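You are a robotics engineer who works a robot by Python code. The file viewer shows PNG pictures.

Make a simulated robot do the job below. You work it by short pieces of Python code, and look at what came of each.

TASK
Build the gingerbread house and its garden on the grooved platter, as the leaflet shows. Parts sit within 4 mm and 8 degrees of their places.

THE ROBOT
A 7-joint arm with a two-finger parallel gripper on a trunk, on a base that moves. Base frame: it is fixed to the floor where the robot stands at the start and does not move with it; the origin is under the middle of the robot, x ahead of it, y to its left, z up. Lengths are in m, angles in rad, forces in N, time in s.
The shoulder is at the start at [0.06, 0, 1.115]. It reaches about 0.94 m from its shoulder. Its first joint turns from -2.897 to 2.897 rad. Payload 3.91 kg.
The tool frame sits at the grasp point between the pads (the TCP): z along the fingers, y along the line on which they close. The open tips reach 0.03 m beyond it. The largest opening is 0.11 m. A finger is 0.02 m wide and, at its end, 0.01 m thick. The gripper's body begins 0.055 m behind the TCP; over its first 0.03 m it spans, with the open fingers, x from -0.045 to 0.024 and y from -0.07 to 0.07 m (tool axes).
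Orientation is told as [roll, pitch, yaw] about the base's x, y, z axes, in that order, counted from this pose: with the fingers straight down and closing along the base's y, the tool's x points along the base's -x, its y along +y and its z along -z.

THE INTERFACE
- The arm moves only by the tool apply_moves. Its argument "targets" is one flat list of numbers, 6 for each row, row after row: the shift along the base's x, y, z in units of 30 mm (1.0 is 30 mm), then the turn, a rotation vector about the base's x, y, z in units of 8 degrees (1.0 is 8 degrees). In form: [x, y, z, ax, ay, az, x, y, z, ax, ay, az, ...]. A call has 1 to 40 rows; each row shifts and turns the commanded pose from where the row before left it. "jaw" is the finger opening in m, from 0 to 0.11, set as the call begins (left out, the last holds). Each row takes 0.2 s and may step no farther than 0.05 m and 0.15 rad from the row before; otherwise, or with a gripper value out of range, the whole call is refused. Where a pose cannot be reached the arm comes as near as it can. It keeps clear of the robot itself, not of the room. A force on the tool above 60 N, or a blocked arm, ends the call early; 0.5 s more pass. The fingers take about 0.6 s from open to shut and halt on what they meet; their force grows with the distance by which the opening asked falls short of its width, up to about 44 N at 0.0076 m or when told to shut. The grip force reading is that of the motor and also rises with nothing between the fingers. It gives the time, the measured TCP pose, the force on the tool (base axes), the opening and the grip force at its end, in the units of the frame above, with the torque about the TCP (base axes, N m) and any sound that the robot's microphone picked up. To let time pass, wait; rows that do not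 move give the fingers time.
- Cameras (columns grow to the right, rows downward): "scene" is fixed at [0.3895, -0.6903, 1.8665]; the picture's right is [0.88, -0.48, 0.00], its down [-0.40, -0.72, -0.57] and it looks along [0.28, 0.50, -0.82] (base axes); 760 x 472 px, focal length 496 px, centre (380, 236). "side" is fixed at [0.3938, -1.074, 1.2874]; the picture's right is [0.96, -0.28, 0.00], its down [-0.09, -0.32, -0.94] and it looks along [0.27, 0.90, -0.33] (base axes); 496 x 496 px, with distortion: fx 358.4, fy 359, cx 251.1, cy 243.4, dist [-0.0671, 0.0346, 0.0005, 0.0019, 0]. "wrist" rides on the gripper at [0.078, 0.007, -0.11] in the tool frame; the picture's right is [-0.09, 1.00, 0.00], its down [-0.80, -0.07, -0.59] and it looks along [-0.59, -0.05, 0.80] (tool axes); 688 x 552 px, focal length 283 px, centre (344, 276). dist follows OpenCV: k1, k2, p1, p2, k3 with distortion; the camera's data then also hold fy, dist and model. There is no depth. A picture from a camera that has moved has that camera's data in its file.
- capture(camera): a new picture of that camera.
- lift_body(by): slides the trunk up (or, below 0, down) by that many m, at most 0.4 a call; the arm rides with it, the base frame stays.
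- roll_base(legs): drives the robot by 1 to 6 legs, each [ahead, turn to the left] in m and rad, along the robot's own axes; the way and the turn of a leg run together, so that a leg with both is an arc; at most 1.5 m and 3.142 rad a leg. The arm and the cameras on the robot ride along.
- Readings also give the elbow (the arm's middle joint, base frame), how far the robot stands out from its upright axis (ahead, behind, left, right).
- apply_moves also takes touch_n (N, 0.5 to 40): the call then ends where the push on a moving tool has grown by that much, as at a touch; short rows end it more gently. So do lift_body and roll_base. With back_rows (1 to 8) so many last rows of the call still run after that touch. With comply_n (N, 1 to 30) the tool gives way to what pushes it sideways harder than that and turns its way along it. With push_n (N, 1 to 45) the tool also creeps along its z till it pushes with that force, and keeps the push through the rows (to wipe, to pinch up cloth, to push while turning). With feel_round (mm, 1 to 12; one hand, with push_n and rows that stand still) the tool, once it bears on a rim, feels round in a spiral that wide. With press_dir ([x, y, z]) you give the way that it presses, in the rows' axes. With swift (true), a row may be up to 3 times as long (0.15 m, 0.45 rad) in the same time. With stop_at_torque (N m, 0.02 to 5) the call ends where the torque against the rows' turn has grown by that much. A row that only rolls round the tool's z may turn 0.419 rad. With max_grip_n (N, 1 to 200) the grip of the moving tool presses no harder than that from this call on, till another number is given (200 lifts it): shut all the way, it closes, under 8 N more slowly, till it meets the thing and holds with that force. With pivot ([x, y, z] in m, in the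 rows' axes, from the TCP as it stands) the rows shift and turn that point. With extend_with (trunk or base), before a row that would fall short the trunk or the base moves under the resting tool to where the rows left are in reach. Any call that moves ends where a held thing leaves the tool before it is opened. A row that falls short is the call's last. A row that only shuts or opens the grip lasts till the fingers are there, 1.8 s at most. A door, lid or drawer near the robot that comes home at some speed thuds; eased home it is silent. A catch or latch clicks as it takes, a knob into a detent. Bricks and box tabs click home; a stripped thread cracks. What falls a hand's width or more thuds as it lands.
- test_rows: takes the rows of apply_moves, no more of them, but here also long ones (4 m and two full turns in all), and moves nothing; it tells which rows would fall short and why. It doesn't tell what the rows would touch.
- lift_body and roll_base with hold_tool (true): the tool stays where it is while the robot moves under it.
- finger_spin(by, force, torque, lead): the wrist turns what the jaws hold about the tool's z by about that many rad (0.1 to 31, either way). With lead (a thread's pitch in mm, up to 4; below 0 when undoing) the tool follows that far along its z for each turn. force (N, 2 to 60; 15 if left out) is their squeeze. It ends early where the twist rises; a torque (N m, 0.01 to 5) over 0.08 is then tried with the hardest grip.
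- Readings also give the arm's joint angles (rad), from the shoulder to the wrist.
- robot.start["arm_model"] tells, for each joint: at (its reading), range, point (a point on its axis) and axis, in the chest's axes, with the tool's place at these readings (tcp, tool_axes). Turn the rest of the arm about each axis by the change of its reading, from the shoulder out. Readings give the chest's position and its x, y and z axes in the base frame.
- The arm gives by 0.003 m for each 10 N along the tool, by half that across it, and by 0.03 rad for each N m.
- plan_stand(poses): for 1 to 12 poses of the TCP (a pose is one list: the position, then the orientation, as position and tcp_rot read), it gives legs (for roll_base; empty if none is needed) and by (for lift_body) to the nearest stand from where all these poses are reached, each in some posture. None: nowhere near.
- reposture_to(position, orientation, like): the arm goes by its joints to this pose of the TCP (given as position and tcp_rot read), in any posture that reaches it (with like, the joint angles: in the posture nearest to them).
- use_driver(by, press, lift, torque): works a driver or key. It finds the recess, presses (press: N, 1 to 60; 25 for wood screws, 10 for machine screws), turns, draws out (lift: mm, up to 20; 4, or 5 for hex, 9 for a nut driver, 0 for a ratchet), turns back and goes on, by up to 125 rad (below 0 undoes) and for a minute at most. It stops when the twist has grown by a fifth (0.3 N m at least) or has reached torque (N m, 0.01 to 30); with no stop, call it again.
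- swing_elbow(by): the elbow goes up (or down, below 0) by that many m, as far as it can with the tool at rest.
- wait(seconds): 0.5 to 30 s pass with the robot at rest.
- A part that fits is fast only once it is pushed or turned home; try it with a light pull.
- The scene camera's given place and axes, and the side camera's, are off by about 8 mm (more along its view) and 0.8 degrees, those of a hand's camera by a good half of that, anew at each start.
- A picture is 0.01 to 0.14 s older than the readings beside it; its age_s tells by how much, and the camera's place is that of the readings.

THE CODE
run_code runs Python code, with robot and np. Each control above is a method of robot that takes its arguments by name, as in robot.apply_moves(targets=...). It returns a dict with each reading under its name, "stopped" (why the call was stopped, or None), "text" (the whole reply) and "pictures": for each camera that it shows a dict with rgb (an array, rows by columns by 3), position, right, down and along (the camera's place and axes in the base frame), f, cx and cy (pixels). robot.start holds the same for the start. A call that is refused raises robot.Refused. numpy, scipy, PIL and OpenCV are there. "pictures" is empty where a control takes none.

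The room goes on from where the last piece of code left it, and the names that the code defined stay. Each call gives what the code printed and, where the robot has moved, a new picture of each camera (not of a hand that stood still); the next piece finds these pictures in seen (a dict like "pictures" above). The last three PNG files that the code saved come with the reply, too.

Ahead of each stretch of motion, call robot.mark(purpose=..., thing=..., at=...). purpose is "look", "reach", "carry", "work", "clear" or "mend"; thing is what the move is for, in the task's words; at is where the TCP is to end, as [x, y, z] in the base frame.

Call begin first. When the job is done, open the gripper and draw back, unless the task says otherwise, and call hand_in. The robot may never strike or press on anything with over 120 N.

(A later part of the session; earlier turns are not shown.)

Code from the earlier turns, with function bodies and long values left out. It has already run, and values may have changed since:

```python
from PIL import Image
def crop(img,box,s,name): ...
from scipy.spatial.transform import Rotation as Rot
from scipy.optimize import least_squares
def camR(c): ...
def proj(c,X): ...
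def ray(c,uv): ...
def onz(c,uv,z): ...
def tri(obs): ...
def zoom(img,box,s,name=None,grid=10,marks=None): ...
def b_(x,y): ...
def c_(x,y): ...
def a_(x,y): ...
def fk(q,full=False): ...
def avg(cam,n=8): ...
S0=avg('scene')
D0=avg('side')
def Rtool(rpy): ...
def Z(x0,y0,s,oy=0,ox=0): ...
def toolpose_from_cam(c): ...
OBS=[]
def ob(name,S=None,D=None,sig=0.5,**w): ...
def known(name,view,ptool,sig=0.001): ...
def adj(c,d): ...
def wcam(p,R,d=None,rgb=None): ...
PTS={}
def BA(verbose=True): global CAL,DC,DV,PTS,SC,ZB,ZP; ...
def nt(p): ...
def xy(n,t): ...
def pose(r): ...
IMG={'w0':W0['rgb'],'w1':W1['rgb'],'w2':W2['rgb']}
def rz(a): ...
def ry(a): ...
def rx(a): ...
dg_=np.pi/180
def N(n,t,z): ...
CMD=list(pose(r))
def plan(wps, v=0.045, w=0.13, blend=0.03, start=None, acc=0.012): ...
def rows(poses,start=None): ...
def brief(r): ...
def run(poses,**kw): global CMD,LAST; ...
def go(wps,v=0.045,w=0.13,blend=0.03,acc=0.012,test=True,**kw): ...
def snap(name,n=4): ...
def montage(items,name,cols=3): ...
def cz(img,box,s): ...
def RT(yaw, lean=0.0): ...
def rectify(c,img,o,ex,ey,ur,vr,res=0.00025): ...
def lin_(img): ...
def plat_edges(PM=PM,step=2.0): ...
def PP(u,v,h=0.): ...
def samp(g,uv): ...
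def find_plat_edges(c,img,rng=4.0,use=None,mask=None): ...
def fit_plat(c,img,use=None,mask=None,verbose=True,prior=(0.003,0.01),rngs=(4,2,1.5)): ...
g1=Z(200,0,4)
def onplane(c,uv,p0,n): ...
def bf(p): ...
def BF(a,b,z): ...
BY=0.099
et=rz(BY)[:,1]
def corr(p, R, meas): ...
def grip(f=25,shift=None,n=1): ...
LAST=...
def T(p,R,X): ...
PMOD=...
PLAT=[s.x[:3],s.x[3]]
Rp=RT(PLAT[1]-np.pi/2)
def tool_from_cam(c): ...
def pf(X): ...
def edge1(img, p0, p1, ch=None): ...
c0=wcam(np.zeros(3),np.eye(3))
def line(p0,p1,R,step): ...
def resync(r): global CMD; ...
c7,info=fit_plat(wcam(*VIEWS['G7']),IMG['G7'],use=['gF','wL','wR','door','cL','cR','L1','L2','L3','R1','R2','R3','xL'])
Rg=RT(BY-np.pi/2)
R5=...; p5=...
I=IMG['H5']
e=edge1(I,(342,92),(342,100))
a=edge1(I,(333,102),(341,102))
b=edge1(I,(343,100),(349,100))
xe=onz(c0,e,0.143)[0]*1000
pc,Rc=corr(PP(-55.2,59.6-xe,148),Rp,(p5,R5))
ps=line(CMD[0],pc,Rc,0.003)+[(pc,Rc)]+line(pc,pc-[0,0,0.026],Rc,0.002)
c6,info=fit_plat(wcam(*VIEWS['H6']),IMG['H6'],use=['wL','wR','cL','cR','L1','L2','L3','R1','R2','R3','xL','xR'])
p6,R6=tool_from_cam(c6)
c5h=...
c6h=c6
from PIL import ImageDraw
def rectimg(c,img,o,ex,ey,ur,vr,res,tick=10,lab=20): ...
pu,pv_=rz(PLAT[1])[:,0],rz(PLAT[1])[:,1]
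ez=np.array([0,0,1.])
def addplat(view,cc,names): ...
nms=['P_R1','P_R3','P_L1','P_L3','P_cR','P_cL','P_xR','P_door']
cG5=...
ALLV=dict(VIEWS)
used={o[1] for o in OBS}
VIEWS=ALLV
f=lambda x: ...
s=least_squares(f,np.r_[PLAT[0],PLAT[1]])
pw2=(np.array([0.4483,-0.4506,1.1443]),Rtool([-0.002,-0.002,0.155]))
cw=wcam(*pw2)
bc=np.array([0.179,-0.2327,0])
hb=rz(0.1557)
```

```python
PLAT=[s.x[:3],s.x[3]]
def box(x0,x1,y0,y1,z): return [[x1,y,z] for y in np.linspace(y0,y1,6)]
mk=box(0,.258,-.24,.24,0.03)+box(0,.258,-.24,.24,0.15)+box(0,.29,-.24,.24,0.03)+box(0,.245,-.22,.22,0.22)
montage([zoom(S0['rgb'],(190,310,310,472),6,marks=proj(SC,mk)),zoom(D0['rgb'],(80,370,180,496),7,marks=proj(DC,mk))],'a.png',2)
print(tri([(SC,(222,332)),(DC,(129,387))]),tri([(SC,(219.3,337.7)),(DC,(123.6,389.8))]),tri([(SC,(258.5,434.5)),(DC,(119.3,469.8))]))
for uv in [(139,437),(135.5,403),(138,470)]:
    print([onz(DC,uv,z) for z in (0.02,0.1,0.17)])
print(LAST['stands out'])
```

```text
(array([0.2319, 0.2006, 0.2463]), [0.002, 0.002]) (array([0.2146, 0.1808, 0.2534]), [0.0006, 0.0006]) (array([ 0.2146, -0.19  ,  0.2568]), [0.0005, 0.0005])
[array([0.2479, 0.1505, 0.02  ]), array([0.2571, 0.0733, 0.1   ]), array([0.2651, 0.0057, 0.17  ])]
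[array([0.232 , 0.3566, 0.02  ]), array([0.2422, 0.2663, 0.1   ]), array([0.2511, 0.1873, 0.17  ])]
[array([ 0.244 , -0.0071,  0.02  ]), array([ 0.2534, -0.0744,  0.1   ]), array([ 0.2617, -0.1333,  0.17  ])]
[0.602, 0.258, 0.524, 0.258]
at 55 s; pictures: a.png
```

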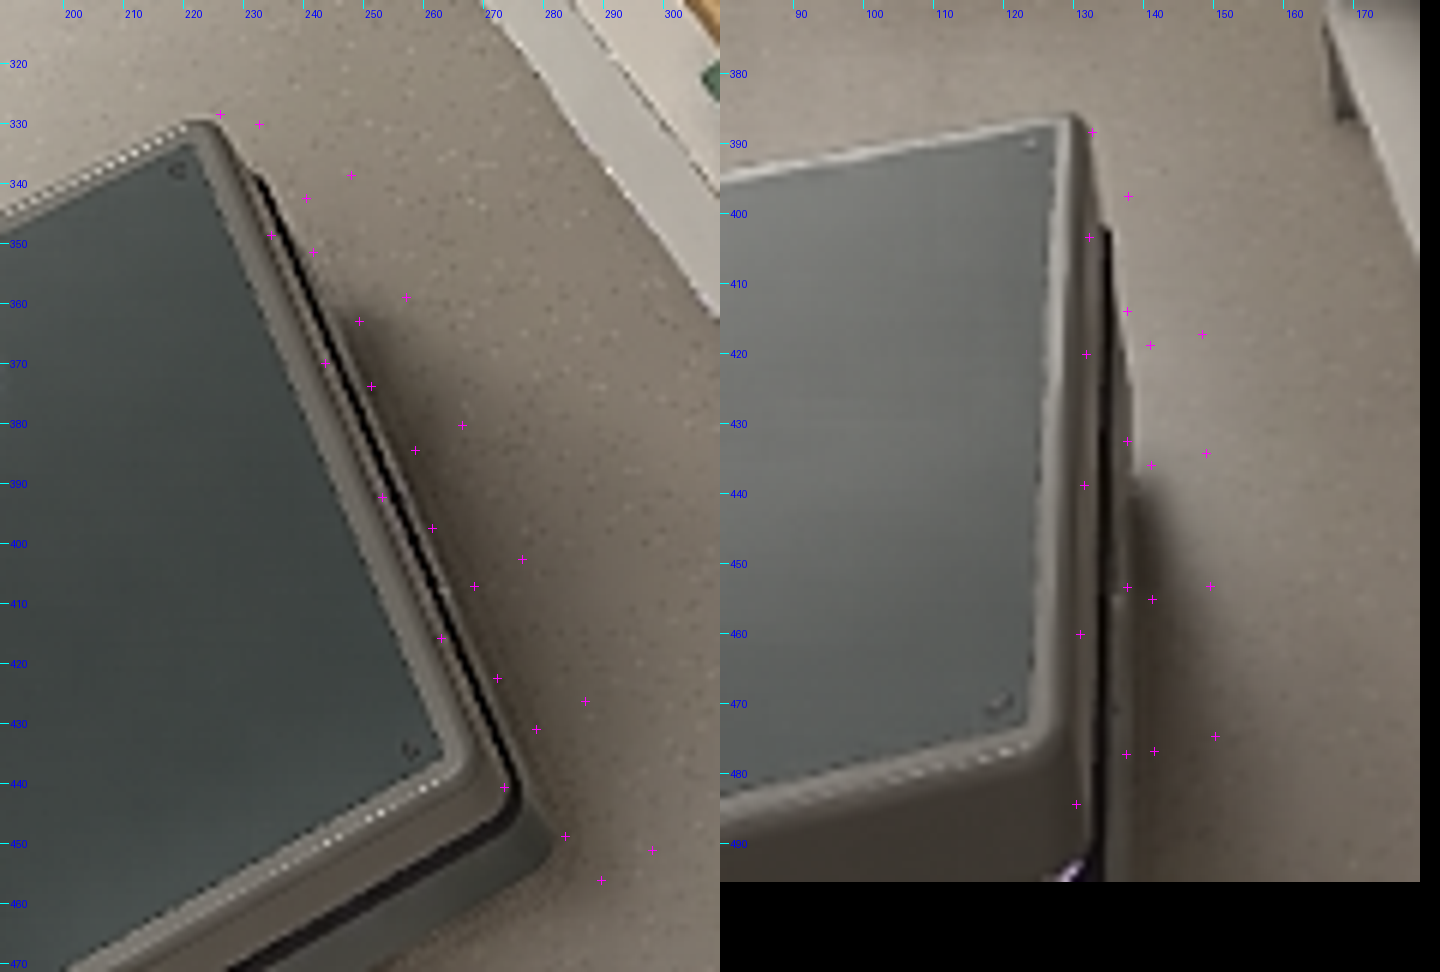

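```python
robot.mark(purpose="clear",thing="second gable wall",at=list(CMD[0]+[0,0,0.05]))
r=run([(CMD[0],CMD[1])]*2,jaw=0.026)
wF=BF(839.5,-547.5,940)
robot.mark(purpose="reach",thing="first side wall",at=list(wF))
dv=rz(0.1557)[:,0]*0.036
r=go([(CMD[0]+[0,0,0.055],CMD[1]),(np.array([0.75,-0.05,1.07]),RT(-1.56)),(wF+[0,0,0.05]-dv,Rg)],blend=[0.015,0.15])
if r is not None and not r['stopped']:
    r=robot.roll_base(legs=[[0.036,0]]);LAST=r;resync(r);print(r['text'])
    snap('A1',5);zoom(IMG['A1'],(200,0,520,340),4,'a.png',grid=20)
```

```text
t 55.8 p [0.6473 0.2679 0.9993] rpy [-0.001, -0.006, -1.65] F [0.3, 0.2, -0.2] T [0.02, 0.01, 0.01] w 0.0262 0.1 err [-0.6  0.1 -3.3] [-0.002   0.0002 -0.    ] q [-0.654, 0.915, 0.119, 1.215, -0.112, 1.023, 2.592] stop None
   ['mean force: [0.24, -0.18, 0.17]']
t 60.8 p [ 0.8525 -0.4706  0.9883] rpy [-0.001, -0.001, -1.473] F [-0.1, -0.2, 0.1] T [0.01, 0.03, -0.01] w 0.0262 0.1 err [-1.4389 -3.1731 -1.7   ] [-0.0011  0.0009 -0.0012] q [0.572, 1.0, 0.075, 1.075, -0.073, 1.068, 1.133] stop None
time_s: 61.9
position: [0.8902, -0.4652, 0.9877]
tcp_rot: [-0.001, -0.002, -1.473]
contact_force: [-0.1, 0.1, -0.1]
wrist_torque: [-0.02, 0.03, -0.02]
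width: 0.0262
finger_force: 0.2
joint angles: [0.572, 1.0, 0.075, 1.077, -0.073, 1.068, 1.133]
elbow: [0.5826, -0.3525, 1.3307]
trunk travel left (down, up): [-0.601, 0.009]
robot x, y, heading: [0.2112, -0.227, 0.157]
stands out: [0.689, 0.259, 0.258, 0.392]
chest position: [0.2156, -0.2283, 1.1557]
chest axes: [[0.988, 0.1546, -0.0007], [-0.1546, 0.988, 0.0001], [0.0007, 0.0, 1.0]]
at 62 s; pictures: scene, wrist, side, a.png
```

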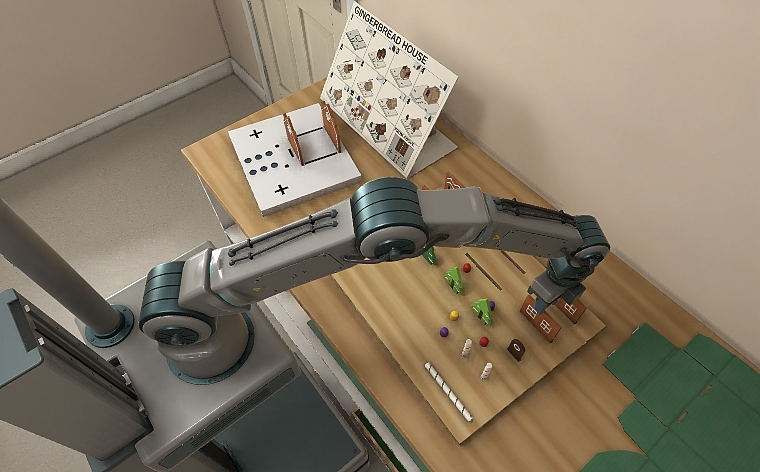

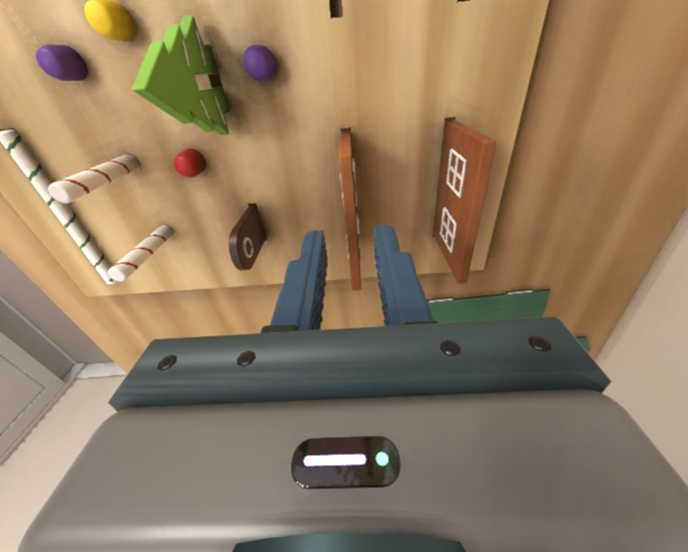

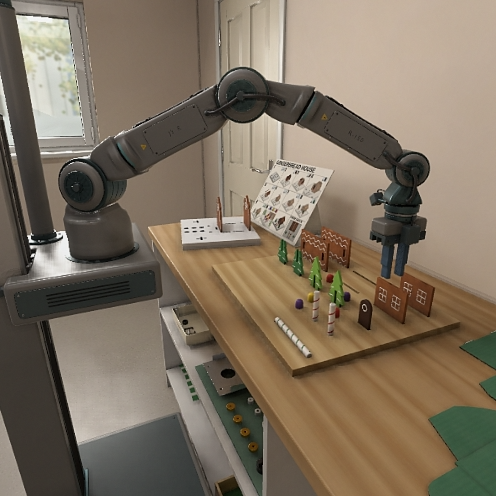

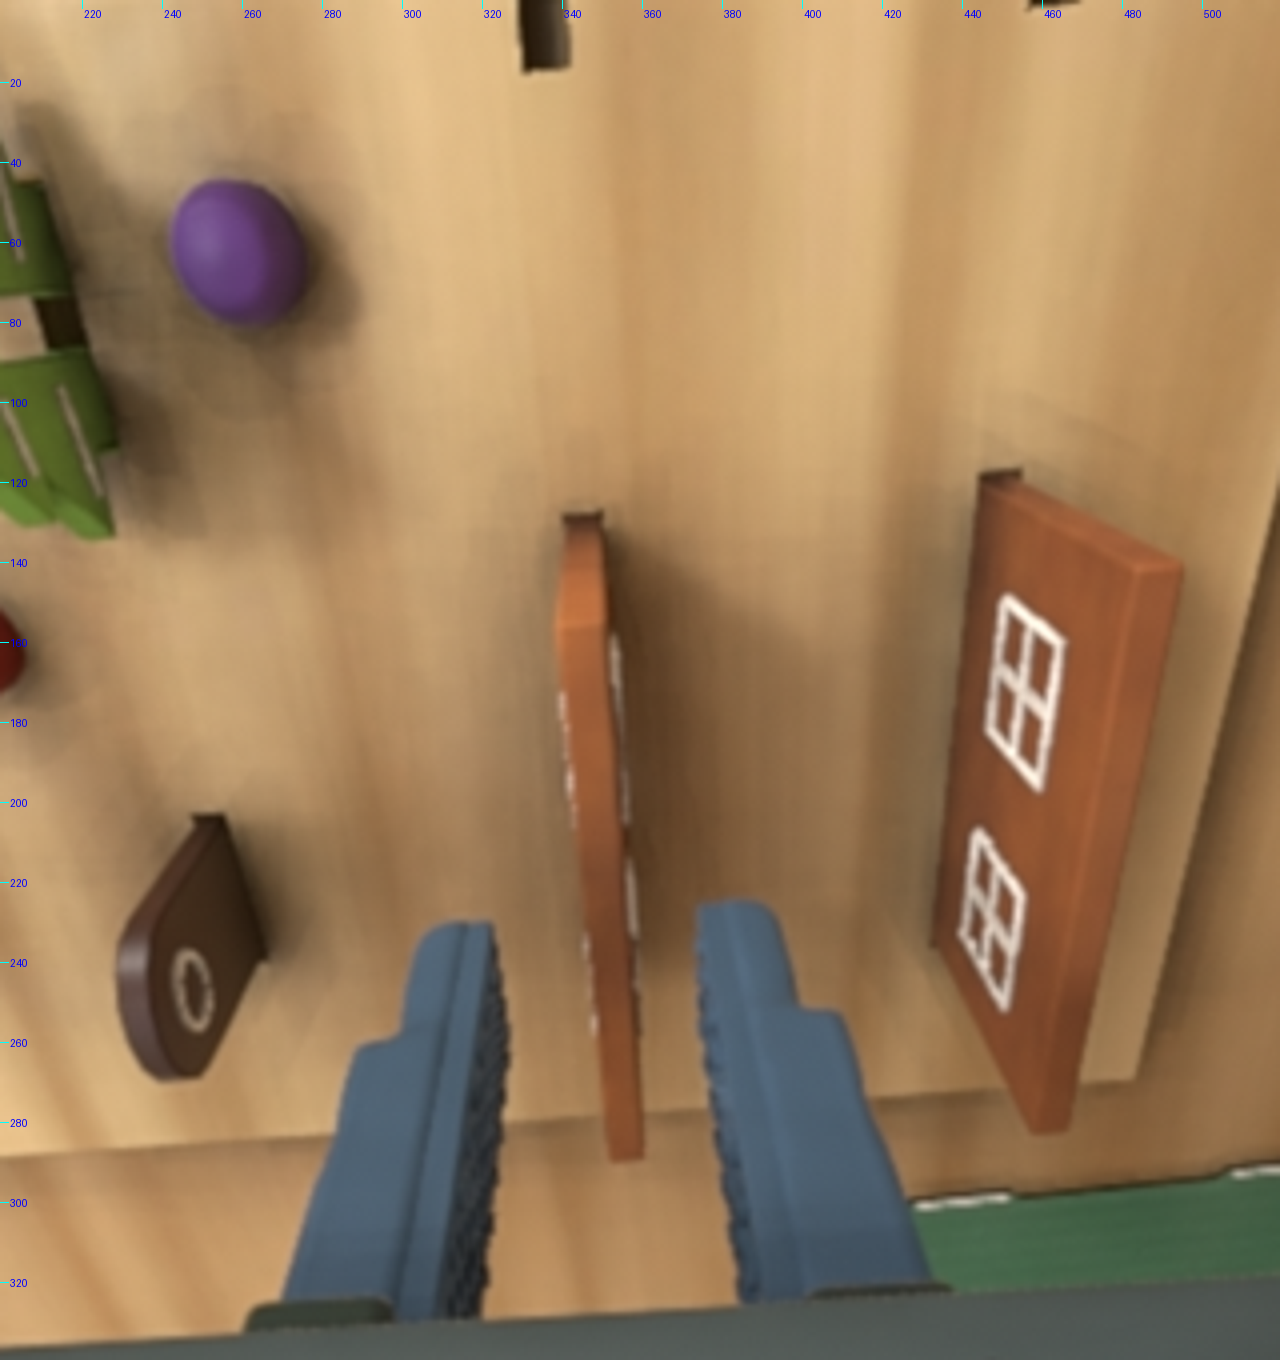

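```python
p,R=VIEWS['A1'];c=wcam(p,R)
for XY,z in [((582,512),ZB),((581,626),0.936),((626,1161),0.936),((1000,470),ZB),((1158,568),0.936),((1051,1133),0.936),((547,70),ZB),((208,815),ZB),((264,961),ZB)]: print(bf(onz(c,g1(*XY),z)))
print(bf(p))
ob('wallR_w1',A1=g1(1025,692),sig=.4);ob('wallR_w2',A1=g1(993,918),sig=.4);ob('purple2',A1=g1(239,253),sig=.8);ob('red1',A1=(189.5,162.7),sig=.8);ob('B_br',A1=g1(1137,1079),sig=.7)
a=bf(onz(c,g1(581,626),0.936));b=bf(onz(c,g1(626,1161),0.936));s_=bf(onz(c,g1(582,512),ZB))
tg=BF((a[0]+b[0])/2,s_[1]-47.2+8,940);print(bf(tg))
pc,Rc=corr(tg,Rg,(p,R))
r=go([(pc+[0,0,0.028],Rc),(pc,Rc)],v=0.02,acc=0.008,blend=0.01)
snap('A2',4);zoom(IMG['A2'],(280,100,430,335),5,'a.png')
```

```text
[ 840.4919 -508.5456  863.6534]
[ 840.6551 -510.6925  936.    ]
[ 840.6088 -602.7615  936.    ]
[ 915.4639 -508.4901  863.6534]
[ 915.0388 -510.1965  936.    ]
[ 915.8374 -602.5827  936.    ]
[ 840.5175 -448.3828  863.6534]
[ 755.637  -559.3315  863.6534]
[ 758.5161 -595.2624  863.6534]
[ 839.8615 -550.9081  987.7   ]
[ 840.6319 -547.7456  940.    ]
t 63.1 p [ 0.8923 -0.4628  0.9401] rpy [-0.003, -0.001, -1.471] F [0.6, -0.3, -0.1] T [-0.01, -0.01, 0.02] w 0.0262 0.0 err [ 1.6459 -0.8231  0.1   ] [-0.0013  0.0029  0.0008] q [0.564, 1.07, 0.066, 1.082, -0.07, 0.993, 1.134] stop None
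at 63 s; pictures: scene, wrist, side, a.png
```

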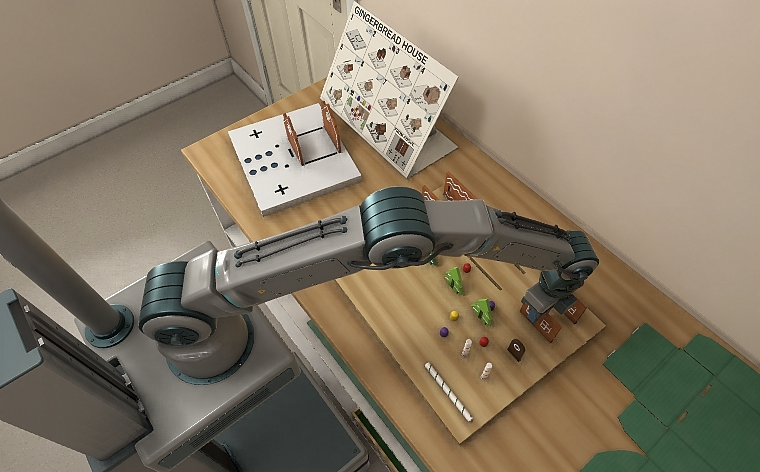

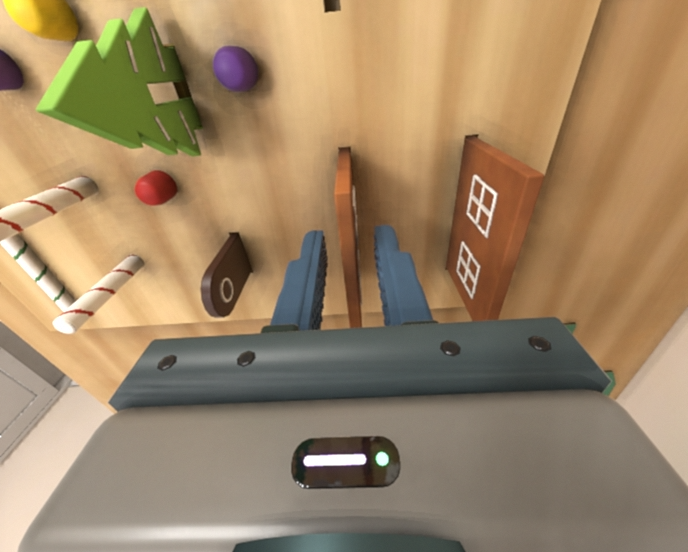

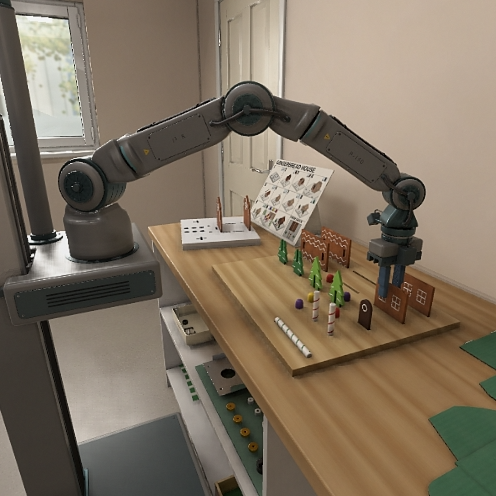

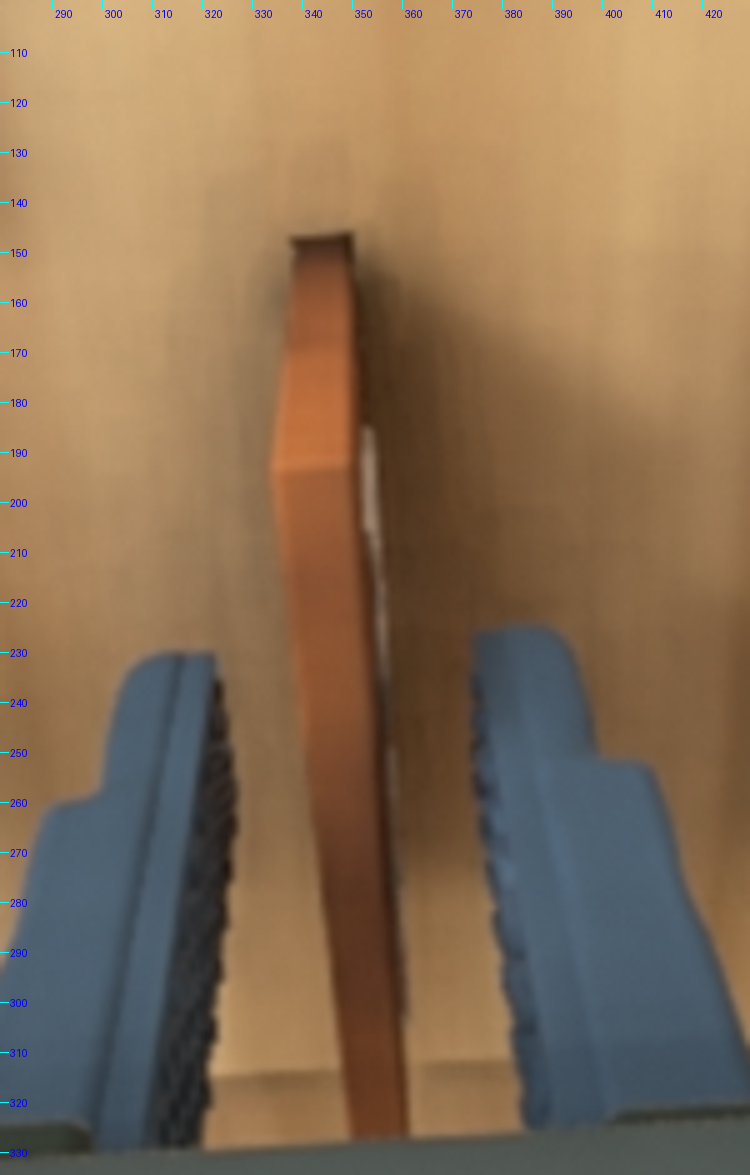

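```python
print(onz(c0,(344,146.3),0.0765)*1000,onz(c0,(342,192.7),0.004)*1000,onz(c0,(355.8,326),0.004)*1000)
c0=wcam(np.zeros(3),np.eye(3))
r=grip(25,CMD[1][:,1]*(-0.0004),n=4)
snap('A3',3)
Rw=RT(PLAT[1])
if 0.002<r['width']<0.009:
    robot.mark(purpose="carry",thing="first side wall",at=list(PP(-8,55.5,70)))
    pt_=PP(-8.2,55.45,98)-np.array([0.0008,-0.0004,0])
    r=go([(CMD[0]+[0,0,0.04],CMD[1]),(CMD[0]+[-0.05,0.10,0.16],RT(BY-1.3)),(PP(-8,-60,240),RT(PLAT[1]-0.1)),(pt_+[0,0,0.125],Rw),(pt_,Rw)],v=0.04,blend=[0.015,0.06,0.06,0.025],acc=0.008)
    snap('A5',6);zoom(IMG['A5'],(260,60,450,335),5,'a.png')
    c5,info=fit_plat(wcam(*VIEWS['A5']),IMG['A5'],use=['cL','cR','L1','L2','L3','R1','R2','R3','xL','xR','door'])
    p5,R5=tool_from_cam(c5);print('tool in platter',pf(p5),Rot.from_matrix(R5@Rw.T).as_rotvec())
```

```text
[39.9248  0.1304 76.5   ] [37.9666 -0.3168  4.    ] [-38.7733   0.2744   4.    ]
t 64.9 p [ 0.8898 -0.462   0.9409] rpy [-0.003, -0.001, -1.471] F [0.5, -0.2, -0.1] T [-0.01, -0.06, 0.0] w 0.0061 36.5 err [-0.456   0.0164  0.9   ] [-0.0013  0.0029  0.0008] q [0.564, 1.068, 0.065, 1.087, -0.07, 0.99, 1.134] stop None
   ['mean force: [-0.08, 0.09, 0.07]']
t 71.4 p [0.7007 0.3227 0.9726] rpy [0.004, 0.004, -0.084] F [0.0, 0.0, -0.5] T [-0.01, 0.03, 0.03] w 0.0061 36.3 err [1.5542 2.0985 0.0816] [ 0.0043  0.0037 -0.0039] q [-0.565, 1.134, 0.431, 0.916, -0.422, 1.162, 1.173] stop None
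platter fit n 104 mad px 0.115 dpos mm [-0.0283 -4.6568  1.7048] drot [ 0.0068  0.0068 -0.0001] bias 0.24 ['L3', 'R3', 'cL', 'cR', 'door', 'xR']
tool in platter [[-8.0954 54.0247 99.1869]] [ 0.0111  0.0105 -0.004 ]
at 71 s; pictures: scene, wrist, side, a.png
```

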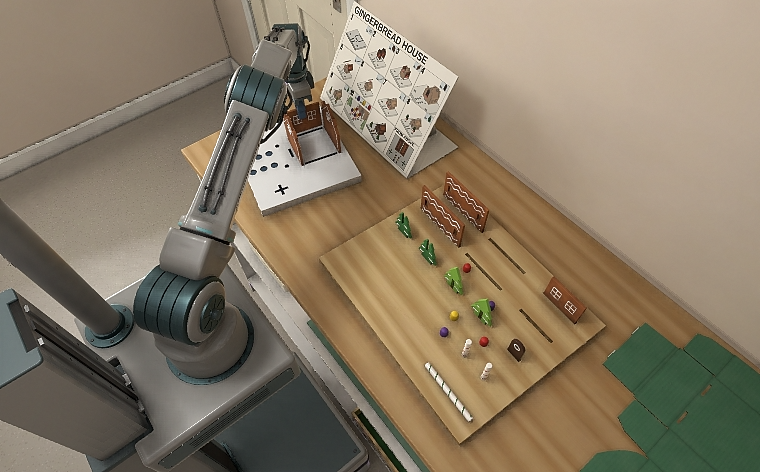

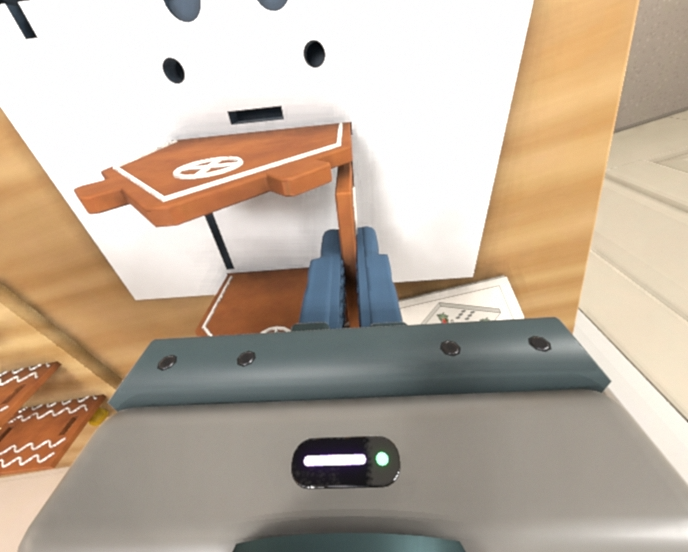

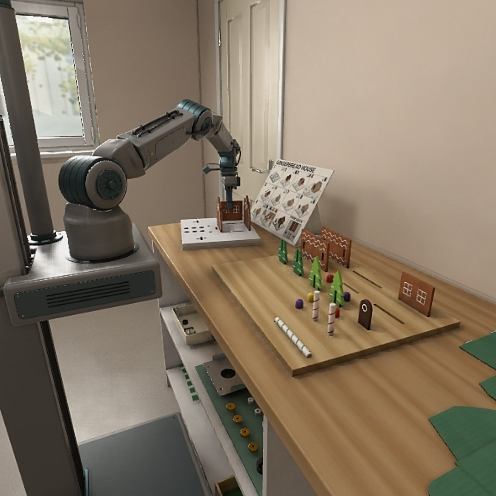

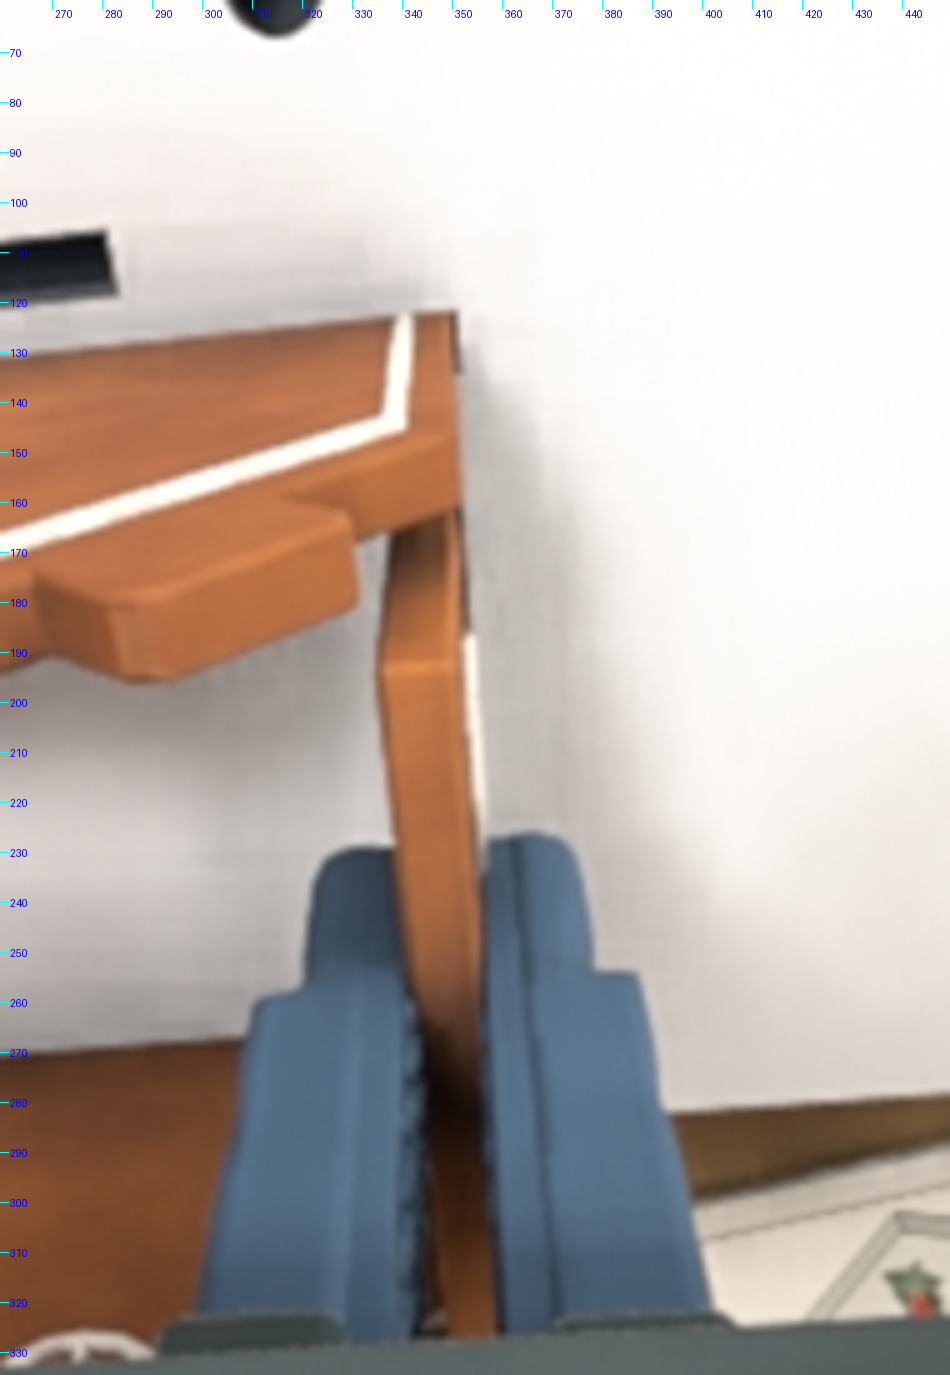

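```python
_pe=plat_edges
def plat_edges(PM=PM,step=2.0):
    X,Nn,nm=_pe(PM,step);E=[];n2=[];names=[]
    for v in np.arange(-156,157,4.):
        E+=[(75,v,0),(-205,v,0)];n2+=[(-1,0,0),(1,0,0)];names+=['eB','eF']
    for u in np.arange(-201,72,4.):
        E+=[(u,160,0),(u,-160,0)];n2+=[(0,-1,0),(0,1,0)];names+=['eL','eR']
    return np.r_[X,np.array(E)/1000],np.r_[Nn,np.array(n2,float)],np.r_[nm,names]
def find_plat_edges(c,img,rng=4.0,use=None,mask=None):
    X,Nn,nm=plat_edges();Xw=PLAT[0]+X@rz(PLAT[1]).T;Nw=Nn@rz(PLAT[1]).T;Tw=np.cross([0,0,1],Nw)
    uv=proj(c,Xw);tn=proj(c,Xw+Tw*1e-4)-uv;n2=np.c_[tn[:,1],-tn[:,0]];n2/=np.linalg.norm(n2,axis=1)[:,None]
    n2*=np.sign(((proj(c,Xw+Nw*1e-4)-uv)*n2).sum(1))[:,None]
    g=img[...,2].astype(float);ts=np.arange(-rng-2,rng+2.01,0.25)
    UV=uv[:,None,:]+ts[None,:,None]*n2[:,None,:]
    prof=samp(g,UV);pr=samp(img[...,0].astype(float),UV);ok=np.zeros(len(uv),bool);off=np.zeros(len(uv))
    front=((Xw-c['position'])@c['along'])>0.02
    for i in range(len(uv)):
        if not(front[i] and 4<uv[i,0]<684 and 4<uv[i,1]<(318 if 105<uv[i,0]<615 else 400)): continue
        if use is not None and nm[i] not in use: continue
        if mask is not None and mask[int(uv[i,1]),int(uv[i,0])]: continue
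        d=np.gradient(prof[i]);k=8+np.argmax(d[8:-8]);kl=k-8+np.argmin(prof[i,k-8:k]);lo=prof[i,kl];hi=prof[i,k:k+9].max()
        if hi<140 or hi-lo<70 or lo>160: continue
        if nm[i][0]!='e' and pr[i,kl]>lo+25: continue
        mid=(lo+hi)/2;j=[j for j in range(k-6,k+6) if prof[i,j]<=mid<prof[i,j+1]]
        if not j: continue
        j=j[0];off[i]=ts[j]+0.25*(mid-prof[i,j])/(prof[i,j+1]-prof[i,j]);ok[i]=True
    return X[ok],(uv+off[:,None]*n2)[ok],n2[ok],nm[ok]
def report(info):
    X,uv,n2,nm,e,d=info;print({str(k):(int((nm==k).sum()),round(float(np.median(e[nm==k])),2)) for k in sorted(set(nm))})
for k in ('P1','G5','H5'):
    cc,info=fit_plat(wcam(*VIEWS[k]),IMG[k],use=None);report(info)
c5,info=fit_plat(wcam(*VIEWS['A5']),IMG['A5'],use=['cL','cR','L1','L2','L3','R1','R2','R3','xL','xR','door','wR','eB','eL','eR'],rngs=(5,2,1.5));report(info)
p5,R5=tool_from_cam(c5);print('tool in platter',pf(p5),Rot.from_matrix(R5@Rw.T).as_rotvec(),pf(T(p5,R5,[[38.1,0,86],[-54.2,0,86]])))
zoom(IMG['A5'],(0,0,600,320),2,'a.png',grid=0,marks=info[1])
```

```text
platter fit n 942 mad px 0.13 dpos mm [-0.081  -0.2857  0.0978] drot [ 0.0008 -0.0011 -0.0005] bias -0.18 ['L1', 'L2', 'L3', 'R1', 'R2', 'R3', 'cL', 'cR', 'door', 'eB', 'eF', 'eR', 'gF', 'gR', 'wL', 'wR', 'xL', 'xR']
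{'L1': (30, -0.11), 'L2': (30, -0.17), 'L3': (30, -0.18), 'R1': (30, -0.08), 'R2': (30, -0.08), 'R3': (30, -0.08), 'cL': (18, -0.0), 'cR': (18, 0.12), 'door': (36, 0.22), 'eB': (53, -0.16), 'eF': (56, 0.09), 'eR': (61, -0.08), 'gF': (122, 0.21), 'gR': (122, -0.03), 'wL': (96, -0.09), 'wR': (96, 0.05), 'xL': (35, 0.01), 'xR': (49, 0.25)}
platter fit n 812 mad px 0.121 dpos mm [-0.1039 -0.2681  1.3815] drot [ 0.001  -0.0016 -0.0002] bias -0.27 ['L1', 'L2', 'L3', 'R1', 'R2', 'R3', 'cL', 'cR', 'door', 'eB', 'eF', 'eR', 'gF', 'gR', 'wL', 'wR', 'xL', 'xR']
{'L1': (30, -0.15), 'L2': (30, -0.17), 'L3': (30, -0.19), 'R1': (30, -0.1), 'R2': (30, -0.1), 'R3': (30, -0.09), 'cL': (18, -0.04), 'cR': (18, 0.07), 'door': (36, 0.17), 'eB': (42, 0.02), 'eF': (62, 0.03), 'eR': (49, -0.12), 'gF': (122, 0.17), 'gR': (3, -0.16), 'wL': (96, -0.11), 'wR': (80, 0.05), 'xL': (50, -0.03), 'xR': (56, 0.18)}
platter fit n 656 mad px 0.104 dpos mm [ 0.2659 -0.8642  1.2515] drot [ 0.0018 -0.0017 -0.0006] bias -0.11 ['L1', 'L2', 'L3', 'R1', 'R2', 'R3', 'cL', 'cR', 'door', 'eB', 'eF', 'eR', 'wL', 'wR', 'xL', 'xR']
{'L1': (30, -0.05), 'L2': (30, -0.09), 'L3': (30, -0.14), 'R1': (30, -0.02), 'R2': (30, -0.04), 'R3': (30, -0.09), 'cL': (18, 0.01), 'cR': (18, 0.11), 'door': (20, 0.13), 'eB': (30, 0.01), 'eF': (71, 0.09), 'eR': (40, -0.07), 'wL': (93, -0.12), 'wR': (87, 0.07), 'xL': (43, -0.03), 'xR': (56, 0.25)}
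platter fit n 278 mad px 0.118 dpos mm [-1.8665 -2.8266  0.4965] drot [-0.0027 -0.0019  0.0012] bias 0.12 ['L3', 'R3', 'cL', 'cR', 'door', 'eB', 'eL', 'eR', 'wR', 'xR']
{'L3': (6, -0.7), 'R3': (12, -0.61), 'cL': (18, -0.21), 'cR': (18, -0.15), 'door': (36, -0.07), 'eB': (38, -0.08), 'eL': (44, 0.05), 'eR': (39, 0.02), 'wR': (53, 0.23), 'xR': (14, 0.23)}
tool in platter [[-9.0531 54.8608 98.7533]] [ 0.0016  0.0018 -0.0027] [[-47.3169  55.0916  12.8264]
 [ 44.9826  54.8449  12.65  ]]
at 71 s; pictures: a.png
```

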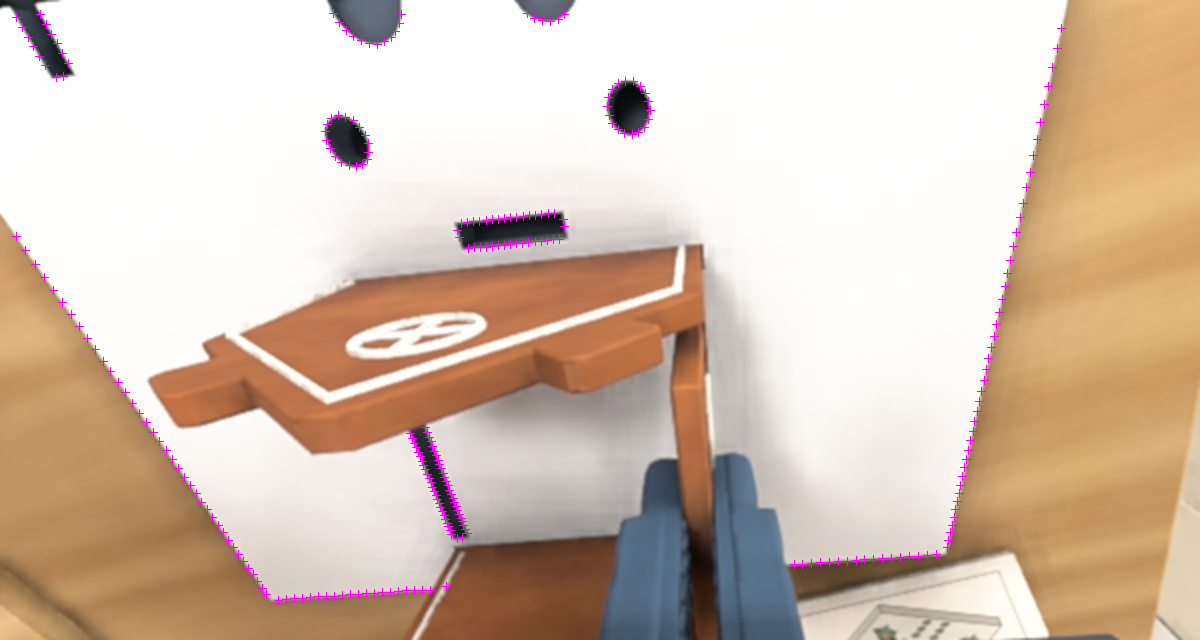

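```python
def insert(ptgt,Rtgt,meas,depth,touch=4,step=0.002):
    pc,Rc=corr(ptgt,Rtgt,meas)
    ps=line(CMD[0],pc,Rc,0.003)+[(pc,Rc)]+line(pc,pc-[0,0,depth],Rc,step)
    return run(ps,touch_n=touch)
def where(k,use=None,Rref=None,n=4):
    snap(k,n);cc,info=fit_plat(wcam(*VIEWS[k]),IMG[k],use=use,rngs=(5,2,1.5),verbose=False);p,R=tool_from_cam(cc)
    e=info[4];print(k,'n',len(e),'mad',round(np.median(abs(e)),2),'d',info[5][:3]*1000,'tool in platter',pf(p)[0],None if Rref is None else Rot.from_matrix(R@Rref.T).as_rotvec())
    CAMS[k]=cc;return p,R
CAMS={}
UW=['cL','cR','L1','L2','L3','R1','R2','R3','xL','xR','door','eB','eL','eR']
r=insert(PP(-8.05,55.25,94),Rw,(p5,R5),0.028)
m=where('A6',UW+['wR'],Rw)
zoom(IMG['A6'],(290,110,400,230),7,'a.png')
```

```text
t 75.5 p [0.6993 0.3212 0.9435] rpy [-0.003, 0.0, -0.081] F [-0.6, 0.0, 0.9] T [-0.04, -0.05, 0.01] w 0.0061 36.6 err [0. 0. 0.] [0. 0. 0.] q [-0.574, 1.178, 0.415, 0.909, -0.428, 1.129, 1.173] stop stopped in row 18: the force on the tool changed by as much as was asked; the commanded pose now lies on the row's line, as far along as the tool got
   ["stopped in row 18: the force on the tool changed by as much as was asked; the commanded pose now lies on the row's line, as far along as the tool got"]
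A6 n 213 mad 0.13 d [-0.4621 -0.7942  1.1363] tool in platter [-9.4351 55.4465 70.0405] [-0.0037  0.0014 -0.0013]
at 76 s; pictures: scene, wrist, side, a.png
```

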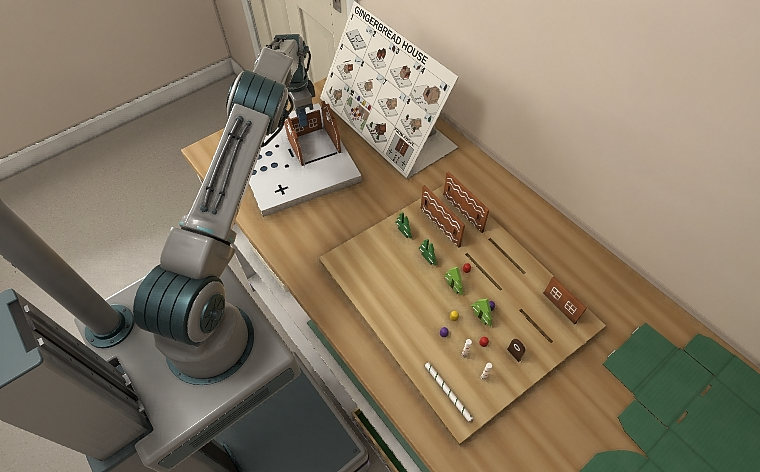

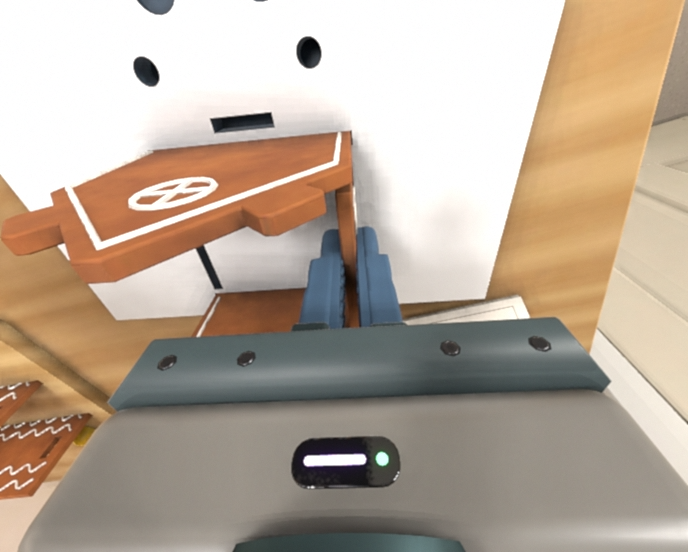

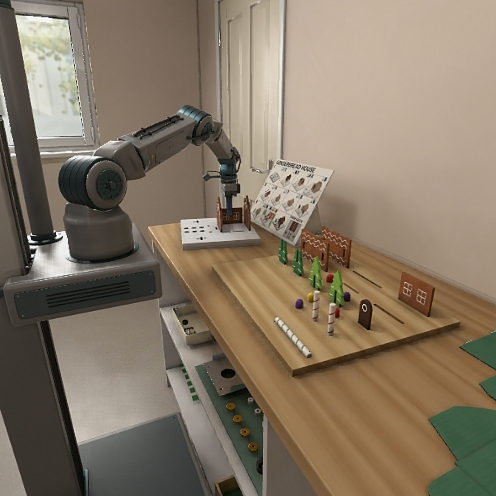

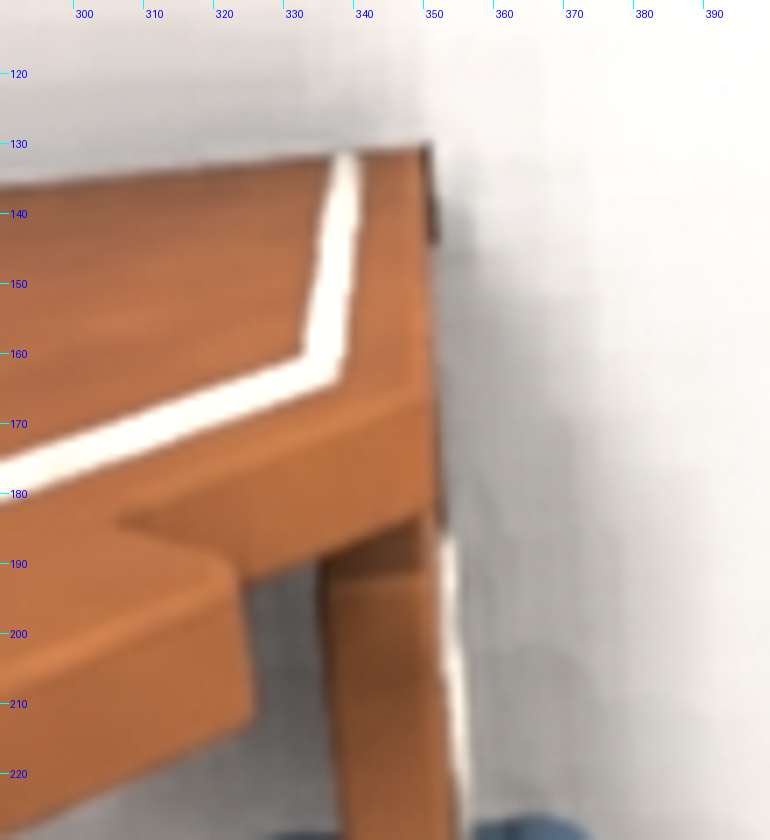

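```python
robot.mark(purpose="clear",thing="first side wall",at=list(CMD[0]+[0,0,0.1]))
r=run([(CMD[0],CMD[1])]*2,jaw=0.026)
LW=6*dg_;Rg6=RT(BY-np.pi/2,LW)
wR=BF(915.4,-548.4,941)
robot.mark(purpose="reach",thing="second side wall",at=list(wR))
r=go([(CMD[0]+[0,0,0.11],CMD[1]),(PP(0,-60,185),RT(PLAT[1]-0.1)),(BF(870,-400,1030),RT(BY-1.4,LW)),(wR+[0,0,0.048],Rg6)],blend=[0.03,0.06,0.1])
snap('B1',5);zoom(IMG['B1'],(260,80,460,340),5,'a.png',grid=10)
```

```text
t 76.3 p [0.699  0.3212 0.9438] rpy [-0.003, 0.0, -0.081] F [0.5, 0.2, -0.1] T [0.0, 0.01, -0.02] w 0.0263 0.0 err [-0.3  0.   0.3] [0. 0. 0.] q [-0.574, 1.175, 0.415, 0.915, -0.428, 1.126, 1.175] stop None
   ['mean force: [0.02, -0.09, 0.41]']
t 81.8 p [ 0.9659 -0.4559  0.9899] rpy [0.001, -0.106, -1.462] F [-0.2, 0.3, 0.1] T [0.04, -0.01, -0.02] w 0.0263 0.0 err [ 0.7793 -0.6619  0.9   ] [-0.0012 -0.0011  0.0099] q [0.473, 1.26, 0.054, 0.534, -0.152, 1.307, 1.199] stop None
at 82 s; pictures: scene, wrist, side, a.png
```

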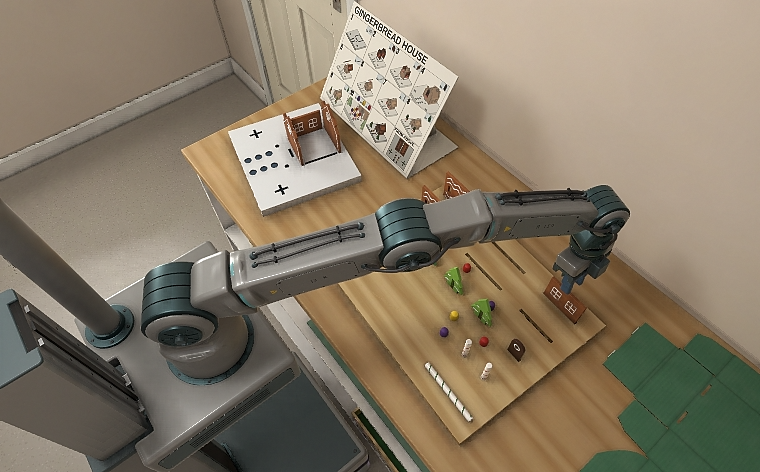

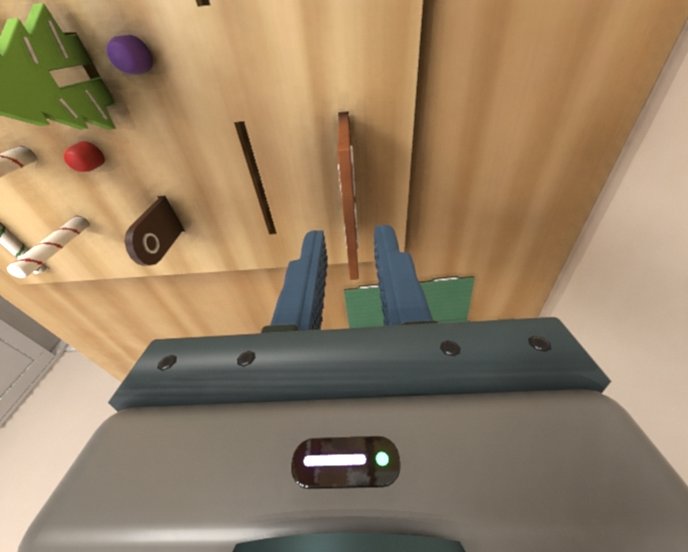

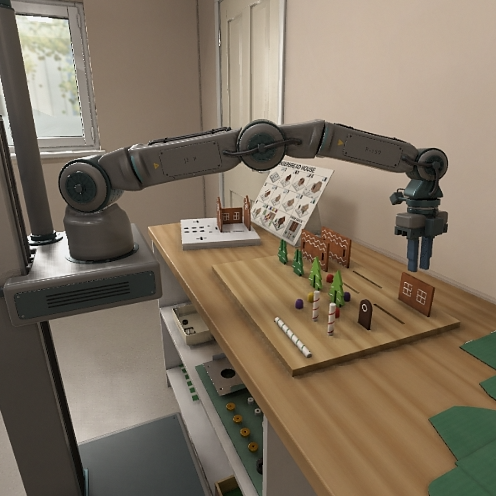

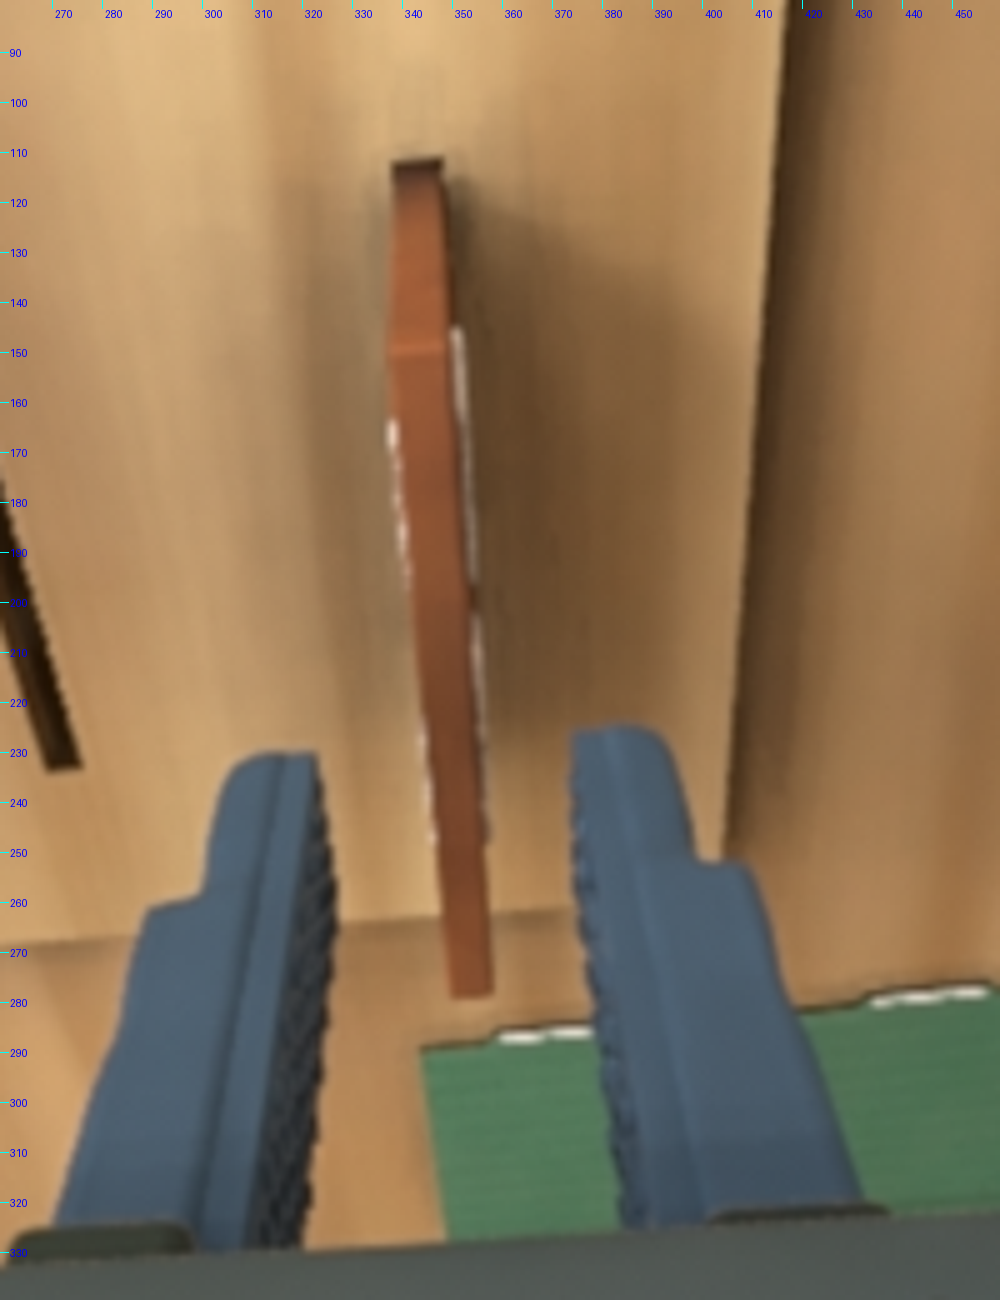

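```python
b1=Z(260,80,5);p,R=VIEWS['B1'];c=wcam(p,R)
s_=bf(onz(c,b1(417,159),ZB));a=bf(onz(c,b1(416,349),0.936));b=bf(onz(c,b1(472,997),0.936));print(s_,a,b,bf(p))
print(bf(onz(c,(239.5,122),ZB)),bf(onz(c,(272,233.5),ZB)),bf(onz(c,(162.3,196.3),ZB)))
ob('red1',B1=(84,156.7),sig=.8);ob('purple2',B1=(130,54.5),sig=1)
tg=BF((a[0]+b[0])/2,(a[1]+b[1])/2+8,941)
pc,Rc=corr(tg,Rg6,(p,R))
r=go([(pc+[0,0,0.028],Rc),(pc,Rc)],v=0.02,acc=0.008,blend=0.01)
snap('B2',4);zoom(IMG['B2'],(280,100,430,335),5,'a.png')
```

```text
[ 916.014  -508.9692  863.6534] [ 915.8685 -510.4364  936.    ] [ 916.4726 -602.5738  936.    ] [ 916.1101 -549.1357  989.9   ]
[ 841.5558 -509.7895  863.6534] [ 840.8041 -605.4533  863.6534] [ 757.0225 -560.6136  863.6534]
t 83.1 p [ 0.9666 -0.4548  0.9406] rpy [0.001, -0.105, -1.48] F [0.0, 0.3, -0.2] T [0.01, -0.05, 0.02] w 0.0263 0.1 err [ 1.4814 -0.1953  0.5   ] [-0.0014 -0.0021  0.0018] q [0.469, 1.332, 0.045, 0.525, -0.148, 1.246, 1.222] stop None
at 83 s; pictures: scene, wrist, side, a.png
```

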